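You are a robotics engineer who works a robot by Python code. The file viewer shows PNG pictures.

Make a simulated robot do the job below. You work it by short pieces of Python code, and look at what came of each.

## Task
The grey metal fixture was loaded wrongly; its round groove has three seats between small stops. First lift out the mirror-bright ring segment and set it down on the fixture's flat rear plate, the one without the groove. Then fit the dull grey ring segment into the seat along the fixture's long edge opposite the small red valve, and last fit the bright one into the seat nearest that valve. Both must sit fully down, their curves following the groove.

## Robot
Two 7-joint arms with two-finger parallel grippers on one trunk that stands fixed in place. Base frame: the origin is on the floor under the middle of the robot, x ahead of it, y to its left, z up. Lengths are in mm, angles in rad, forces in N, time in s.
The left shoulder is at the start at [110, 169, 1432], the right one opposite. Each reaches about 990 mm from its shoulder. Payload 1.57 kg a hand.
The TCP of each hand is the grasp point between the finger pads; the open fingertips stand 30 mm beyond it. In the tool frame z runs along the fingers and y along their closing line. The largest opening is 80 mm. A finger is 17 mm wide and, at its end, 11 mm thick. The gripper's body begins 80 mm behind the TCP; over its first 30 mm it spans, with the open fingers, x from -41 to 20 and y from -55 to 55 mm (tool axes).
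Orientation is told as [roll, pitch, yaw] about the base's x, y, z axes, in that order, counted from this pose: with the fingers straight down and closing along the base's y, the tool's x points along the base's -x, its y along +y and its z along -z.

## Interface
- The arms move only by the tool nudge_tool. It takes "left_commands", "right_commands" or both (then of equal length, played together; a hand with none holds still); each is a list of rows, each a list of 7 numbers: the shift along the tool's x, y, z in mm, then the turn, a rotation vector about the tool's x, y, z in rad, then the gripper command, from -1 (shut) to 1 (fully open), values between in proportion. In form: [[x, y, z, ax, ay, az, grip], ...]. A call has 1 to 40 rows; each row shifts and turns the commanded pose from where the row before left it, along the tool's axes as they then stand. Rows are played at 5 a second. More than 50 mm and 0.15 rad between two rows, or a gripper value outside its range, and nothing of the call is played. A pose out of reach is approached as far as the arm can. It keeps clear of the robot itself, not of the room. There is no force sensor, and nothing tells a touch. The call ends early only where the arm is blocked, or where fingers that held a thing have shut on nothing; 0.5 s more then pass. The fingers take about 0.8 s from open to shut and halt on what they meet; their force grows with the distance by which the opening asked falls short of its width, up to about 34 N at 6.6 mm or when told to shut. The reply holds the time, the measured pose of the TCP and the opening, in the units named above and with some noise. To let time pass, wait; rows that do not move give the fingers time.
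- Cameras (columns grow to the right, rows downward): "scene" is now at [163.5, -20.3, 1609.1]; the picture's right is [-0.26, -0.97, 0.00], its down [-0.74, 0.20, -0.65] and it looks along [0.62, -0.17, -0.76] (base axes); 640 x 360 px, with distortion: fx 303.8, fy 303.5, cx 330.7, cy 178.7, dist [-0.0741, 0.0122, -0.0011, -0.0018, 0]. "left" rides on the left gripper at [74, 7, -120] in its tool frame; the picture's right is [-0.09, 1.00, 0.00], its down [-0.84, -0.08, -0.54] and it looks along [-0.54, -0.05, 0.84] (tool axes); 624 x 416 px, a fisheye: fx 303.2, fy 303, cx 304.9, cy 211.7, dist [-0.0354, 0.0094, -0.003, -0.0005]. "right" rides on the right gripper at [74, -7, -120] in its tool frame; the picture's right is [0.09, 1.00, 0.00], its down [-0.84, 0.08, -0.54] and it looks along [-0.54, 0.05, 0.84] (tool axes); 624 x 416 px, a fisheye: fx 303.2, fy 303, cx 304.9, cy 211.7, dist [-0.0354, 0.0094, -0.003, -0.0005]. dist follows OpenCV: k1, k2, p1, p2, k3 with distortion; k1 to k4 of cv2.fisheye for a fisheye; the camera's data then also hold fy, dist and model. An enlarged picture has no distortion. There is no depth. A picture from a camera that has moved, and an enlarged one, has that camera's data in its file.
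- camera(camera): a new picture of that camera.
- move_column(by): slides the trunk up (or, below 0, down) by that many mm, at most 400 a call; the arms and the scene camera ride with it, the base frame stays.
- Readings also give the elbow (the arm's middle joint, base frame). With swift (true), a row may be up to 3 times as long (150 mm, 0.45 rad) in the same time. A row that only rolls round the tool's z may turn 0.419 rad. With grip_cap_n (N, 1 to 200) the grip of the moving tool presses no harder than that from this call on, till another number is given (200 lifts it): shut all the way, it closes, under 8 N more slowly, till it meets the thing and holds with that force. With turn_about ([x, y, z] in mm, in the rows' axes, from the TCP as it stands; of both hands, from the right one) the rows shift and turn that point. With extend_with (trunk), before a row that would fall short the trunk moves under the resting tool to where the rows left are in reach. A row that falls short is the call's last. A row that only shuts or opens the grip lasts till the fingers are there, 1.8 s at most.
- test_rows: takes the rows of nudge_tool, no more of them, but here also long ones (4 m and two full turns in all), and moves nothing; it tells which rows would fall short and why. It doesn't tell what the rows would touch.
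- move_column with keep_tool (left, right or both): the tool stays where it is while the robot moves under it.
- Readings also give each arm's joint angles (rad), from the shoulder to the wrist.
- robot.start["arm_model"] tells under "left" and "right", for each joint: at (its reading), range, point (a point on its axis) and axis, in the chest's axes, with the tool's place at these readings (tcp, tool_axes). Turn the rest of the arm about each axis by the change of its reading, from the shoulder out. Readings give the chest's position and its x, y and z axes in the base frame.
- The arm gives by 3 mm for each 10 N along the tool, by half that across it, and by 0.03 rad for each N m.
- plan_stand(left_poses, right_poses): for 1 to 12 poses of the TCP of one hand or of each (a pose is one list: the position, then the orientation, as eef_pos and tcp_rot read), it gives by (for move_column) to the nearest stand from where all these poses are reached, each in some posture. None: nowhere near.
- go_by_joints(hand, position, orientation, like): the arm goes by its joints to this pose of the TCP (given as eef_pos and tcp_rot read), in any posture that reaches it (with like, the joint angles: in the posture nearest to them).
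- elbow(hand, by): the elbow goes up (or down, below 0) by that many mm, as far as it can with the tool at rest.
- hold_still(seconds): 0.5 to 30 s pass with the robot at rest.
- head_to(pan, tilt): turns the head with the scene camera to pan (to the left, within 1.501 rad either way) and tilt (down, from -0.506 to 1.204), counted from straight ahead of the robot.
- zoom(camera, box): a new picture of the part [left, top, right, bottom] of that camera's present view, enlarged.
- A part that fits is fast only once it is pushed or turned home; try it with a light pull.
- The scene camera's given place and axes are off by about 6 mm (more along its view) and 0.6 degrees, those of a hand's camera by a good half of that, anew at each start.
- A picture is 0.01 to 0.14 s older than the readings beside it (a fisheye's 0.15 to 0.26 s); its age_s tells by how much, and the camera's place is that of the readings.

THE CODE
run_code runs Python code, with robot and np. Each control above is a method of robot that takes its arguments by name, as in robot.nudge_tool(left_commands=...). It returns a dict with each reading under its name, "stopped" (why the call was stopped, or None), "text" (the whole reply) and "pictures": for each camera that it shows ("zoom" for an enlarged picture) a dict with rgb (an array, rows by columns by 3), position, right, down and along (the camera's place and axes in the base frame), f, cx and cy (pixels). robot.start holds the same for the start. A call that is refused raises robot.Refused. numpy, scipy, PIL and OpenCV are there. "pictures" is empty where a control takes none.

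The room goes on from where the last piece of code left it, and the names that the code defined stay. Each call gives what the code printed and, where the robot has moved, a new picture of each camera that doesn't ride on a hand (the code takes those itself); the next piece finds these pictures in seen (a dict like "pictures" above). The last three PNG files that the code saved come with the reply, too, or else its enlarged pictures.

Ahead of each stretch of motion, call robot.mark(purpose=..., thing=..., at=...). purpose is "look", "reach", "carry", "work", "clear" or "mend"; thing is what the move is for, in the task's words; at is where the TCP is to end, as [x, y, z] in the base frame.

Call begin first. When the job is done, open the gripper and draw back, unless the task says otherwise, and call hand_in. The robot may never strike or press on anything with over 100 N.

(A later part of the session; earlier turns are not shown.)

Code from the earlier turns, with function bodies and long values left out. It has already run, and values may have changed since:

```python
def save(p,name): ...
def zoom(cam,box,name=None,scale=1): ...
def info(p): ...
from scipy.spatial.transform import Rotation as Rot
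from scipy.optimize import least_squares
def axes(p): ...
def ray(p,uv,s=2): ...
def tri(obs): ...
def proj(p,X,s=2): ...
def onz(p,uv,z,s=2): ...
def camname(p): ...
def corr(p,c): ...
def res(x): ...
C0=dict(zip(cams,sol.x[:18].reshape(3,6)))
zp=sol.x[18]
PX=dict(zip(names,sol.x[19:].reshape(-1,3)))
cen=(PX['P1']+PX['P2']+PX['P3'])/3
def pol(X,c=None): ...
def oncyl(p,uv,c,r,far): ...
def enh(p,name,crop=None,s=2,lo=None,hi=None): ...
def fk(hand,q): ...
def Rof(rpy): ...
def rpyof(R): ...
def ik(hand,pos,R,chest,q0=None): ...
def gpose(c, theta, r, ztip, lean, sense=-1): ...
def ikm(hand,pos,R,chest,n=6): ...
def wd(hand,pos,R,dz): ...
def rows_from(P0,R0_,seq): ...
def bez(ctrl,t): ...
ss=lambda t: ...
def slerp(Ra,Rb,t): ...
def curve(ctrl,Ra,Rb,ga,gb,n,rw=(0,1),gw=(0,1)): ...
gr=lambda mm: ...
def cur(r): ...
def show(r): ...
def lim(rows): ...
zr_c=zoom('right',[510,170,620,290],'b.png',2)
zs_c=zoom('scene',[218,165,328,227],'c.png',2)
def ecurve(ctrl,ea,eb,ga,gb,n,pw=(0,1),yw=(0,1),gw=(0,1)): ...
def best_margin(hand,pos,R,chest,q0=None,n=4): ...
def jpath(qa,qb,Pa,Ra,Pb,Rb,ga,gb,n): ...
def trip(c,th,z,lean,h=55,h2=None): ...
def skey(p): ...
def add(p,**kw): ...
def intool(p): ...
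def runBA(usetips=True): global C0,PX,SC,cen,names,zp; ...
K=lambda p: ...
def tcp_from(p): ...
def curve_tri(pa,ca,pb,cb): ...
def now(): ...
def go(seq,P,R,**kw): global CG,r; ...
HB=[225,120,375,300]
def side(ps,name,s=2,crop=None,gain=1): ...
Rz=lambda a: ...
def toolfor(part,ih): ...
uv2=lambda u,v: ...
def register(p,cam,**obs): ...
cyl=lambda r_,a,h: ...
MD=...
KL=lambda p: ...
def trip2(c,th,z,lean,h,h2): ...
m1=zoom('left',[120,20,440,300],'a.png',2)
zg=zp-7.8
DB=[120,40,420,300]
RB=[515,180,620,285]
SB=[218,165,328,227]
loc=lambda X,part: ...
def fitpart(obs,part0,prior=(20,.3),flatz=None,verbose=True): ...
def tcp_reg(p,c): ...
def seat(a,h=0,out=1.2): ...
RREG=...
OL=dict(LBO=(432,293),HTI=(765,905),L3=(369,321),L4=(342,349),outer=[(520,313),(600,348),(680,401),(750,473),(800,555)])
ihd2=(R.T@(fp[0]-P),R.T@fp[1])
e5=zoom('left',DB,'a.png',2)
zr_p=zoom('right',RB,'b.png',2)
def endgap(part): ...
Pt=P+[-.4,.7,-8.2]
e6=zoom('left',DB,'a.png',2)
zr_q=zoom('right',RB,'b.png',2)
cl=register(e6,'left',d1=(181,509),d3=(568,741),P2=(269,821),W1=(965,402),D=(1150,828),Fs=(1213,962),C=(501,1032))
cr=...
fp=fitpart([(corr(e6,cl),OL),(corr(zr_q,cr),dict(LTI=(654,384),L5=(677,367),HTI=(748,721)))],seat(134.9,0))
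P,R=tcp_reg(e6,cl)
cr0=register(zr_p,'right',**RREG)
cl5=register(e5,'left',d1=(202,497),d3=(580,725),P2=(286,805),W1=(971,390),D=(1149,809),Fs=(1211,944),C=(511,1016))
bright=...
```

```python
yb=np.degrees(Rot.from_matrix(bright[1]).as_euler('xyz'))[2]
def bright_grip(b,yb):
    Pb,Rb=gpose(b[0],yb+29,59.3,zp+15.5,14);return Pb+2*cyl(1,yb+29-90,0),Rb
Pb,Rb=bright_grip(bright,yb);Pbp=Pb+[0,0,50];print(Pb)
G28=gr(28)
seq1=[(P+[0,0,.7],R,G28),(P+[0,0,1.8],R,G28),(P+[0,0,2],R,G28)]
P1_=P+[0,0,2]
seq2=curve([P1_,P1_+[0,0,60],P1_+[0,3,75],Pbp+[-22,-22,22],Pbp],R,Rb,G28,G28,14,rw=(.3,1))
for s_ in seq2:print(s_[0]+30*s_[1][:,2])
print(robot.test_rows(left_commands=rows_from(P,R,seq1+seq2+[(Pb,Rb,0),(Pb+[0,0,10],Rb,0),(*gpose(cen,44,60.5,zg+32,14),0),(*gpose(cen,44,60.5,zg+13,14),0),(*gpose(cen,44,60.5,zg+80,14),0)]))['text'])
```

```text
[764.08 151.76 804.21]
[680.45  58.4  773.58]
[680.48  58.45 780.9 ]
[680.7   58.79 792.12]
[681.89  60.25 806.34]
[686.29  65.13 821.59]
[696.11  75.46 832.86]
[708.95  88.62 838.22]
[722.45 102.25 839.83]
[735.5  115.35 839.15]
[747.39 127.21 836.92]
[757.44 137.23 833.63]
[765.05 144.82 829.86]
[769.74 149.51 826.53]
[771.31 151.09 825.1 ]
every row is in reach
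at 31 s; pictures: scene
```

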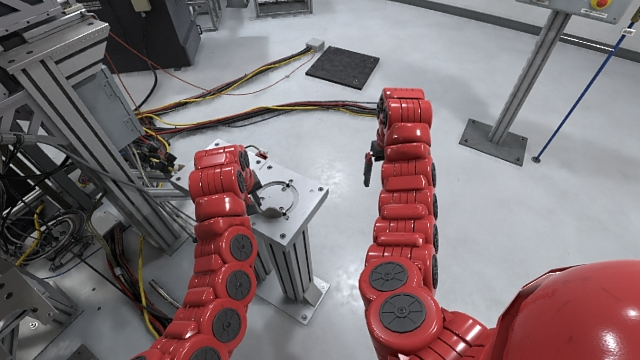

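```python
robot.mark(purpose='clear',thing='dull grey ring segment',at=[float(v) for v in P1_])
r=robot.nudge_tool(left_commands=rows_from(P,R,seq1));show(r)
assert r['left_opening']>24
robot.mark(purpose='reach',thing='mirror-bright ring segment',at=[float(v) for v in Pb])
go(seq2,P1_,R)
f1=zoom('left',[110,20,480,330],'a.png',2);zr_r=zoom('right',RB,'b.png',2);zs_r=zoom('scene',SB,'c.png',2)
```

```text
{'stopped': None, 'time_s': 32.2, 'left_eef_pos': [674.9, 59.2, 796.3], 'left_tcp_rot': [-0.142, -0.194, 0.315], 'left_opening': 28.3, 'left_joint angles': [0.424, 0.258, -0.52, 0.274, -0.698, -0.604, 0.358], 'left_elbow': [425.1, 90.8, 1002.7], 'right_eef_pos': [647.5, -296.5, 834.1], 'chest position': [4.4, -1.5, 1195.0]}
{'stopped': None, 'time_s': 35.4, 'left_eef_pos': [763.3, 149.4, 851.1], 'left_tcp_rot': [-0.003, -0.246, -0.097], 'left_opening': 28.3, 'left_joint angles': [0.499, 0.483, -0.354, 0.068, -0.099, -0.501, 0.094], 'left_elbow': [506.8, 193.5, 1103.2], 'right_eef_pos': [647.6, -296.3, 834.1], 'chest position': [4.4, -0.7, 1196.9]}
tcp [762.98 149.93 852.28] err [-1.1  -1.83 -1.94] rot err deg [-0.2  -0.09 -0.45]
at 35 s; pictures: scene, a.png, b.png, c.png
```

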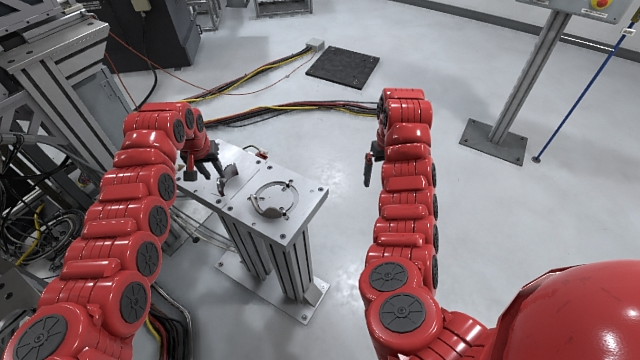

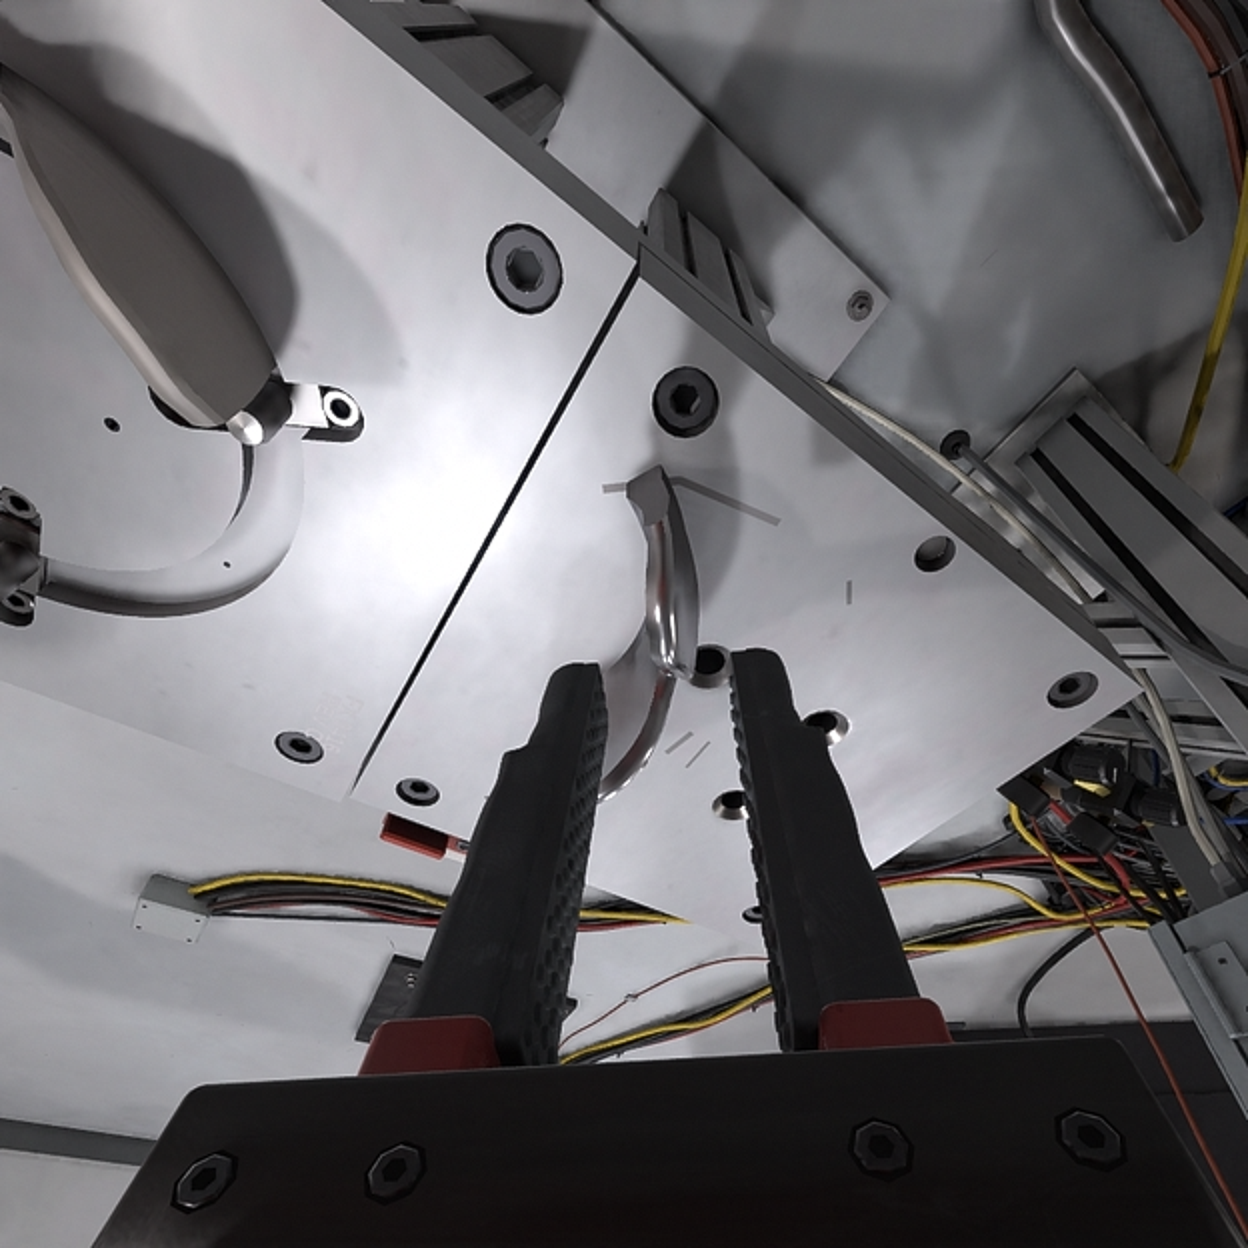

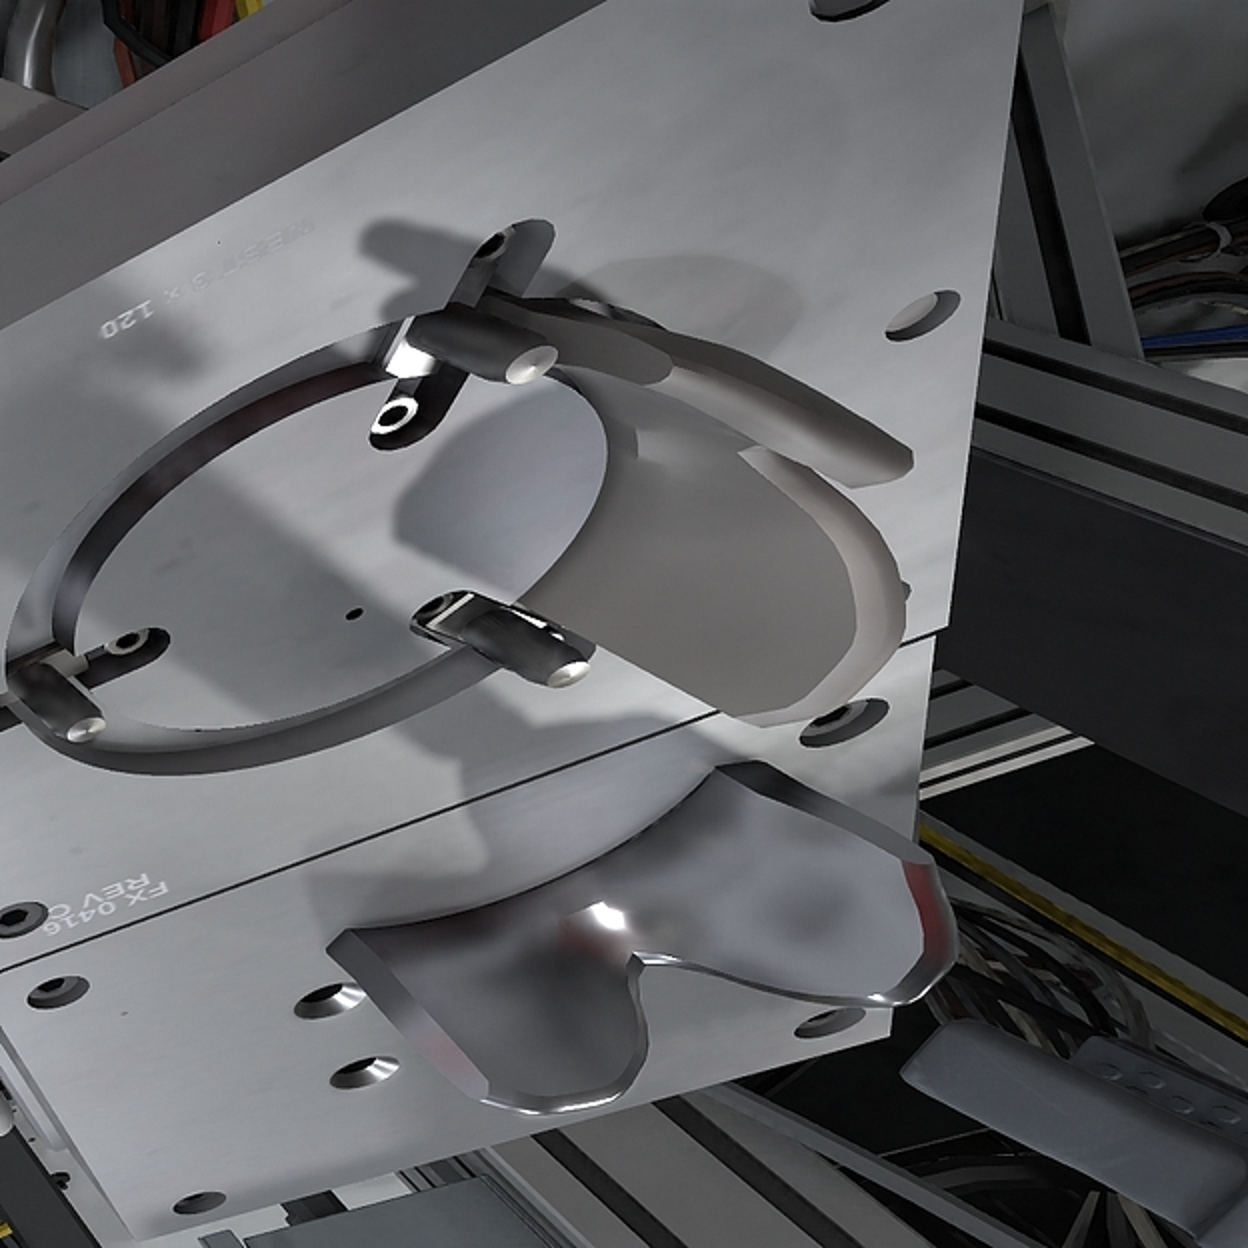

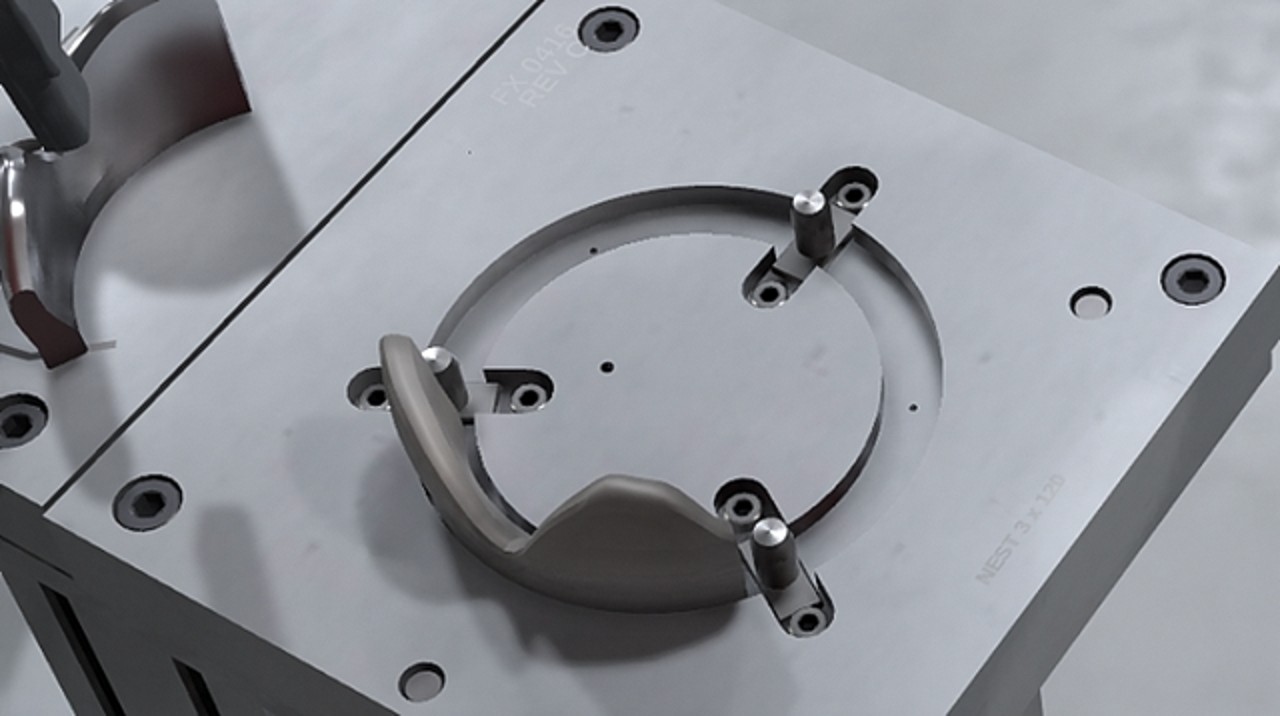

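```python
cl=register(f1,'left',D=(525,269),Fs=(686,402),d3=(112,425),d2=(227,565),C=(299,747),E=(418,792),H=(1072,689),P3=(247,428))
cr=register(zr_r,'right',P1=(531,365),P2=(85,730),P3=(569,673),d3=(354,614),W1=(923,315),E=(57,992),h2=(329,1000),h4=(364,1071),G=(199,1203))
cs=register(zs_r,'scene',P1=(770,532),P2=(809,202),d1=(913,408),d3=(607,367),d2=(594,251),W1=(422,682),W2=(1091,302),B=(1193,279),C=(609,29),D=(147,502))
print('dull');fd=fitpart([(corr(zr_r,cr),dict(LTI=(648,385),L5=(673,367),HTI=(742,720))),(corr(zs_r,cs),dict(HTI=(409,338),K=(611,474))),(corr(f1,cl),dict())],seat(134.9,0))
print(endgap(fd))
print('HTI dull',pol(tri([(corr(zr_r,cr),(742,720)),(corr(zs_r,cs),(409,338))])[0]),'HTI bright at start',pol(tri([(K(zr_c),(712,720)),(K(zs_c),(420,338))])[0]),MD['HTI'])
print('bright')
bright=fitpart([(corr(zr_r,cr),dict(LBO=(760,761),LBI=(716,767),HBI=(348,928),HTI=(490,1092),LTI=(902,863),inner=[(448,912),(548,880),(648,826)])),
(corr(f1,cl),dict(LBO=(661,465),LBI=(627,483))),(corr(zs_r,cs),dict(LBO=(50,369),LBI=(88,353),HBI=(251,110),inner=[(200,128),(140,167),(95,222),(75,290)]))],bright,flatz=zp)
P,R=tcp_reg(f1,cl);print(P,now()[0])
f2=zoom('left',[75,0,215,160],'a.png',2)
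```

```text
reg left [-2.06 -0.33 -1.63] [ 0.23  0.41 -0.49] rms 1.1253162013750828
reg right [0.28 0.12 0.3 ] [ 0.08 -0.01  0.04] rms 1.0801863999642998
reg scene [0.07 0.1  0.16] [0.   0.   0.02] rms 0.5689844237966708
dull
res mm [0.07 0.06 0.4  0.38 0.12] []
 centre [697.37   1.42 752.77] rpy [  0.14   0.56 134.93]
 foot pts polar [array([  57.4 , -173.59,   -7.07]), array([ 58.28, 134.05,  -7.4 ]), array([58.79, 82.37, -7.3 ])]
[7.46 9.07 6.82]
HTI dull [59.81 84.11 34.2 ] HTI bright at start [58.35 82.91 32.32] [ 36.91 -45.22  41.63]
bright
res mm [0.19 0.59 1.2  2.29 1.01 0.35 0.56 0.44 0.39 0.97] [-1.51 -0.44  0.2   0.27 -0.04 -0.46 -0.44]
 centre [764.52  92.09 759.6 ] rpy [ 0.02  0.01 56.62]
 foot pts polar [array([154.15,  71.62,   0.01]), array([171.53,  54.65,  -0.01]), array([157.61,  37.48,  -0.02])]
[761.01 149.17 852.73] [762.98 149.93 852.28]
at 35 s; pictures: a.png
```

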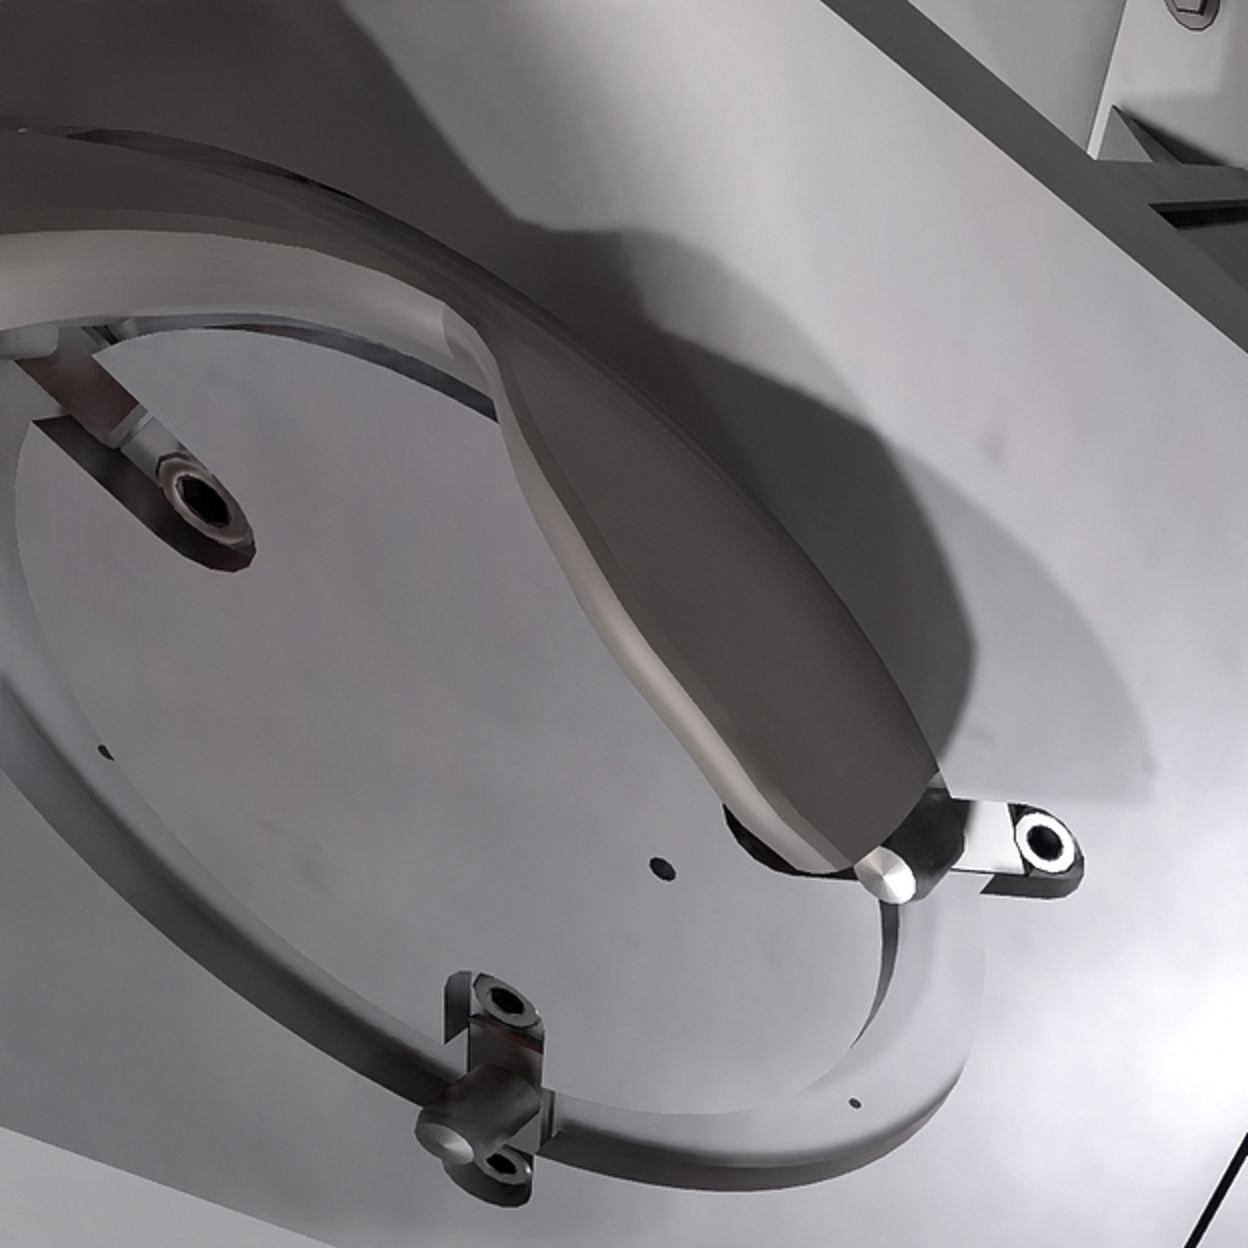

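```python
qs,qr,ql=corr(zs_r,cs),corr(zr_r,cr),corr(f1,cl)
BX={}
for k,o in {'LBO':[(qr,(760,761)),(ql,(661,465)),(qs,(50,369))],'LBI':[(qr,(716,767)),(ql,(627,483)),(qs,(88,353))],'HBI':[(qr,(348,928)),(qs,(251,110))],'LTI':[(qr,(902,863)),(qs,(34,292)),(corr(e5,cl5),(1141,1086))]}.items():
    BX[k],e=tri(o);print(k,BX[k],np.array(e))
BX['HBO']=onz(qr,(326,948),zp+.5)
Ii=np.array([onz(qs,u,zp+.4) for u in [(251,110),(200,128),(140,167),(95,222),(75,290),(88,353)]]+[onz(qr,u,zp+.4) for u in [(348,928),(548,880),(648,826),(716,767)]])
s=least_squares(lambda x:np.hypot(*(Ii[:,:2]-x[:2]).T)-52.7,bright[0][:2]);print(s.x,s.fun);cb=np.r_[s.x,zp]
for k in BX:print(k,pol(BX[k],cb))
yb=(pol(BX['LBI'],cb)[1]+pol(BX['HBI'],cb)[1])/2;print(yb)
bright=(cb,Rz(yb));MDd=dict(MD)
Pb,Rb=bright_grip(bright,yb);print(Pb)
P2_,R2_=now();P=(P+P2_)/2;R=slerp(R,R2_,.5)
robot.mark(purpose='reach',thing='mirror-bright ring segment',at=[float(v) for v in Pb])
go(curve([P,Pb+[0,0,35],Pb],R,Rb,G28,gr(24),7),P,R)
KB=[130,30,450,300]
f3=zoom('left',KB,'a.png',2);zr_s=zoom('right',RB,'b.png',2);SB2=[195,145,305,215];zs_s=zoom('scene',SB2,'c.png',2)
```

```text
LBO [743.98 151.73 759.84] [0.23 0.27 0.45]
LBI [746.73 142.04 760.08] [0.24 0.39 0.59]
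HBI [816.79  96.51 760.25] [0.16 0.16]
LTI [745.05 147.3  789.78] [0.62 1.04 0.45]
[764.32  92.19] [ 0.4   0.4   0.03 -0.46 -0.52  0.34  0.02 -0.44  0.13  0.71]
LBO [ 62.92 108.86   0.24]
LBI [ 52.87 109.44   0.48]
HBI [52.65  4.7   0.64]
LTI [ 58.38 109.27  30.18]
HBO [61.85  4.41  0.5 ]
57.06854576755729
[763.14 151.71 804.21]
{'stopped': None, 'time_s': 37.3, 'left_eef_pos': [766.5, 152.6, 804.0], 'left_tcp_rot': [0.001, -0.245, -0.077], 'left_opening': 24.9, 'left_joint angles': [0.414, 0.48, -0.295, 0.03, -0.098, -0.443, 0.098], 'left_elbow': [511.8, 185.7, 1083.5], 'right_eef_pos': [647.6, -296.2, 834.2], 'chest position': [4.4, -0.7, 1196.9]}
tcp [767.15 152.83 805.31] err [4.01 1.12 1.1 ] rot err deg [ 0.05 -0.03 -0.49]
at 37 s; pictures: scene, a.png, b.png, c.png
```

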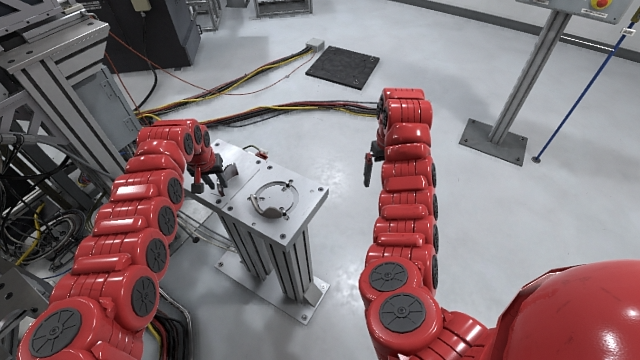

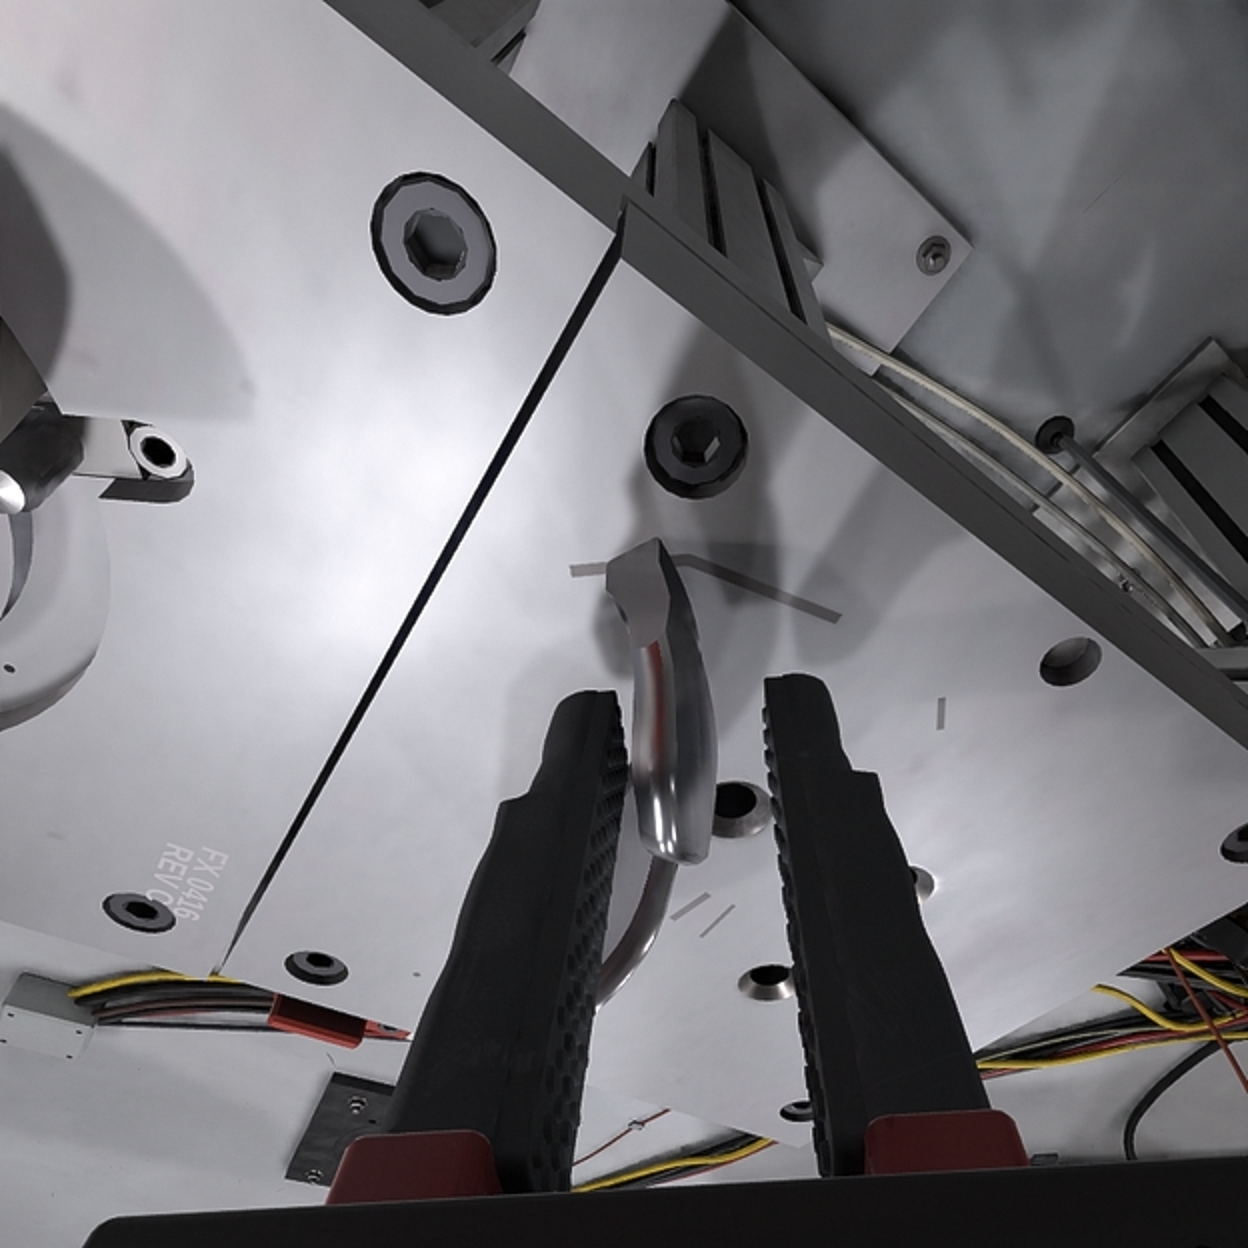

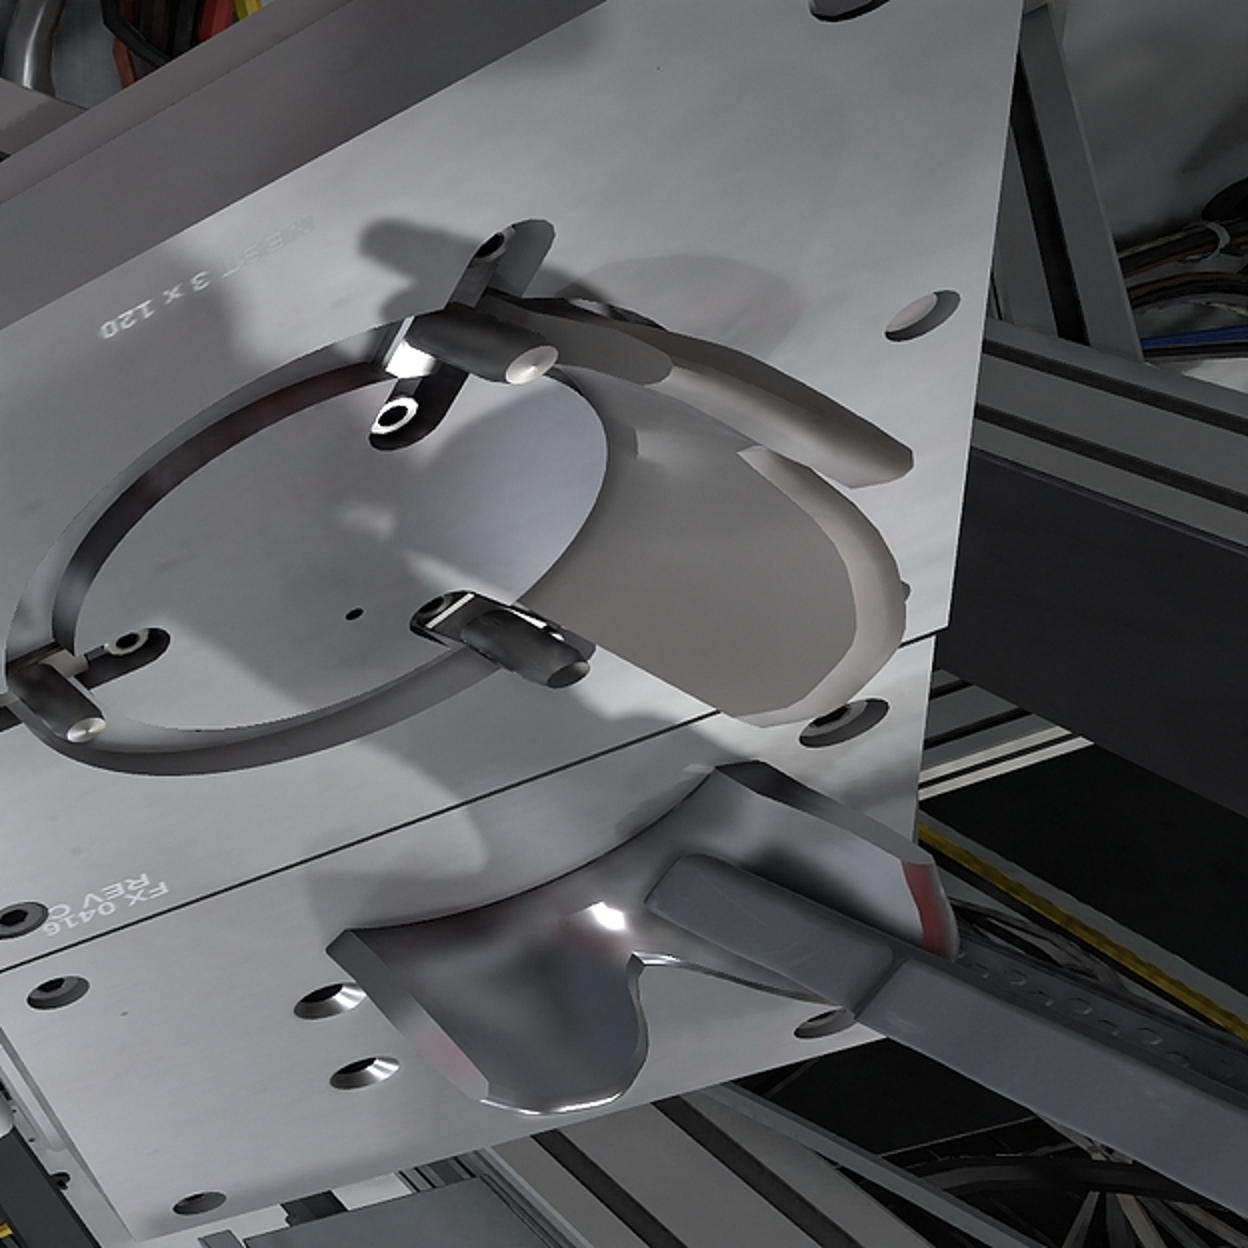

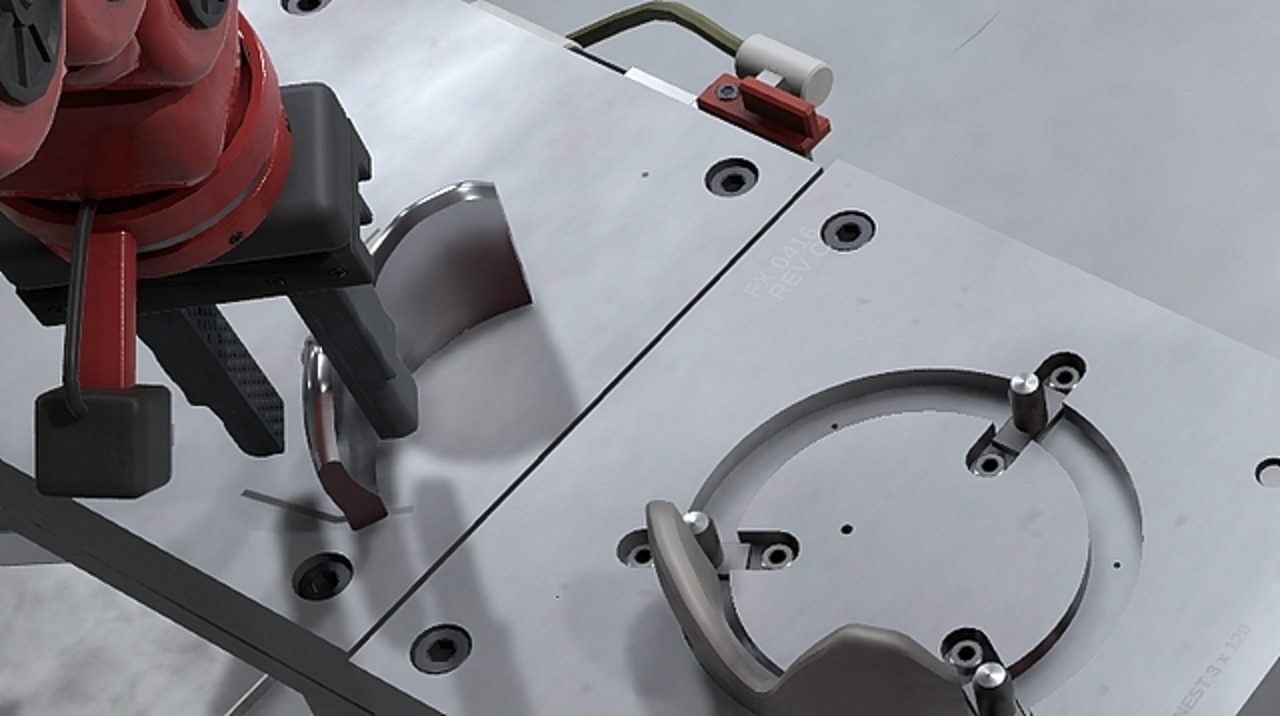

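```python
cl=register(f3,'left',D=(434,243),Fs=(696,446),d2=(9,668),C=(140,912),E=(316,967),h2=(768,982))
P,R=tcp_reg(f3,cl);print(P,Pb,R.T@(Pb-P),np.degrees(Rot.from_matrix(R.T@Rb).as_rotvec()))
cs=register(zs_s,'scene',E=(731,177),C=(848,230),Fs=(323,577),D=(441,649),P2=(1023,384),d2=(835,427),d3=(847,529),d1=(1117,565),P1=(990,676))
for k in ['LBO','LBI','HBI','LTI','HBO']: MD[k]=loc(BX[k],bright)
X,e=tri([(corr(zs_s,cs),(494,183)),(qr,(483,1101))]);print('HT',pol(X,cb),e);MD['HT']=loc(X,bright)
X,e=tri([(corr(zs_s,cs),(497,198)),(qr,(490,1092))]);print('HTI',pol(X,cb),e);MD['HTI']=loc(X,bright)
for k in MD:print(k,proj(corr(f3,cl),bright[0]+bright[1]@MD[k])[0])
```

```text
reg left [ 1.57 -7.48 12.53] [-0.45 -2.85 -0.17] rms 41.327487180138675
[770.86 147.11 792.13] [763.14 151.71 804.21] [  4.92   3.28 -13.85] [-2.58  0.24 -1.9 ]
reg scene [ 0.04 -0.38 -0.09] [-0.02  0.01  0.01] rms 0.7146403812549733
HT [63.09  4.5  43.4 ] [np.float64(0.2256913901870577), np.float64(0.22569139018735482)]
HTI [59.    4.48 42.4 ] [np.float64(1.0950049607830825), np.float64(1.0950049607829924)]
LBO [689.35 544.7 ]
LBI [634.43 571.19]
L3 [698.21 607.99]
L4 [693.77 644.99]
L5 [685.31 656.11]
LTI [654.56 670.81]
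HBI [518.62 875.82]
HTI [ 499.44 1055.97]
K [674.68 881.72]
HBO [534.12 899.69]
HT [ 507.55 1069.94]
at 37 s; pictures: none, as the robot has not moved
```

```python
def autoreg(p,cam,pts):
    q=corr(p,C0[cam]);pr={k:proj(q,PX[k])[0] for k in PX}
    o={min(pr,key=lambda k:np.linalg.norm(pr[k]-u)):u for u in pts};print(list(o))
    return register(p,cam,**o)
cl=autoreg(f3,'left',[(434,243),(696,446),(9,668),(140,912),(316,967),(768,982)])
P,R=tcp_reg(f3,cl);print(P,Pb,R.T@(Pb-P),np.degrees(Rot.from_matrix(R.T@Rb).as_rotvec()))
for k in MD:print(k,proj(corr(f3,cl),bright[0]+bright[1]@MD[k])[0])
```

```text
['D', 'Fs', 'd2', 'C', 'E', 'h4']
reg left [-0.08 -0.38 -0.73] [ 0.12  0.08 -0.04] rms 1.044184762600862
[766.19 153.09 805.33] [763.14 151.71 804.21] [ 3.12 -1.61  0.38] [-0.01 -0.08 -0.42]
LBO [657.84 536.64]
LBI [607.13 560.48]
L3 [667.53 591.93]
L4 [664.23 624.07]
L5 [656.69 633.86]
LTI [628.63 647.36]
HBI [492.16 852.5 ]
HTI [ 476.55 1018.6 ]
K [646.42 840.43]
HBO [506.42 876.14]
HT [ 484.02 1032.31]
at 37 s; pictures: none, as the robot has not moved
```

```python
robot.mark(purpose='reach',thing='mirror-bright ring segment',at=[float(v) for v in Pb])
r=robot.nudge_tool(left_commands=[[1.8,-1.9,.8,0,0,0,gr(24)],[0,0,0,0,0,0,-1],[0,0,0,0,0,0,-1]]);show(r)
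assert 9<r['left_opening']<15
P=P+R@np.array([1.8,-1.9,.8])
ihb=(R.T@(bright[0]-P),R.T@bright[1])
robot.mark(purpose='carry',thing='mirror-bright ring segment',at=[float(v) for v in toolfor(seat(14.9),ihb)[0]])
go(curve([P,P+[0,0,9]],R,R,-1,-1,4),P,R)
f4=zoom('left',KB,'a.png',2);zr_t=zoom('right',RB,'b.png',2);zs_t=zoom('scene',SB2,'c.png',2);hb2=zoom('left',HB)
```

```text
{'stopped': None, 'time_s': 38.3, 'left_eef_pos': [764.7, 150.1, 803.6], 'left_tcp_rot': [-0.003, -0.247, -0.067], 'left_opening': 12.3, 'left_joint angles': [0.421, 0.476, -0.302, 0.031, -0.105, -0.445, 0.112], 'left_elbow': [513.8, 188.3, 1077.7], 'right_eef_pos': [647.4, -296.6, 834.2], 'chest position': [4.2, -0.9, 1196.9]}
{'stopped': None, 'time_s': 39.8, 'left_eef_pos': [764.7, 150.6, 811.0], 'left_tcp_rot': [0.004, -0.245, -0.067], 'left_opening': 12.3, 'left_joint angles': [0.454, 0.476, -0.325, 0.04, -0.119, -0.457, 0.12], 'left_elbow': [509.4, 188.1, 1081.6], 'right_eef_pos': [647.6, -296.2, 834.2], 'chest position': [4.7, -0.6, 1196.9]}
tcp [763.61 151.74 811.77] err [-0.89  0.42 -1.35] rot err deg [ 0.18 -0.18  0.5 ]
at 40 s; pictures: scene, a.png, b.png, c.png
```

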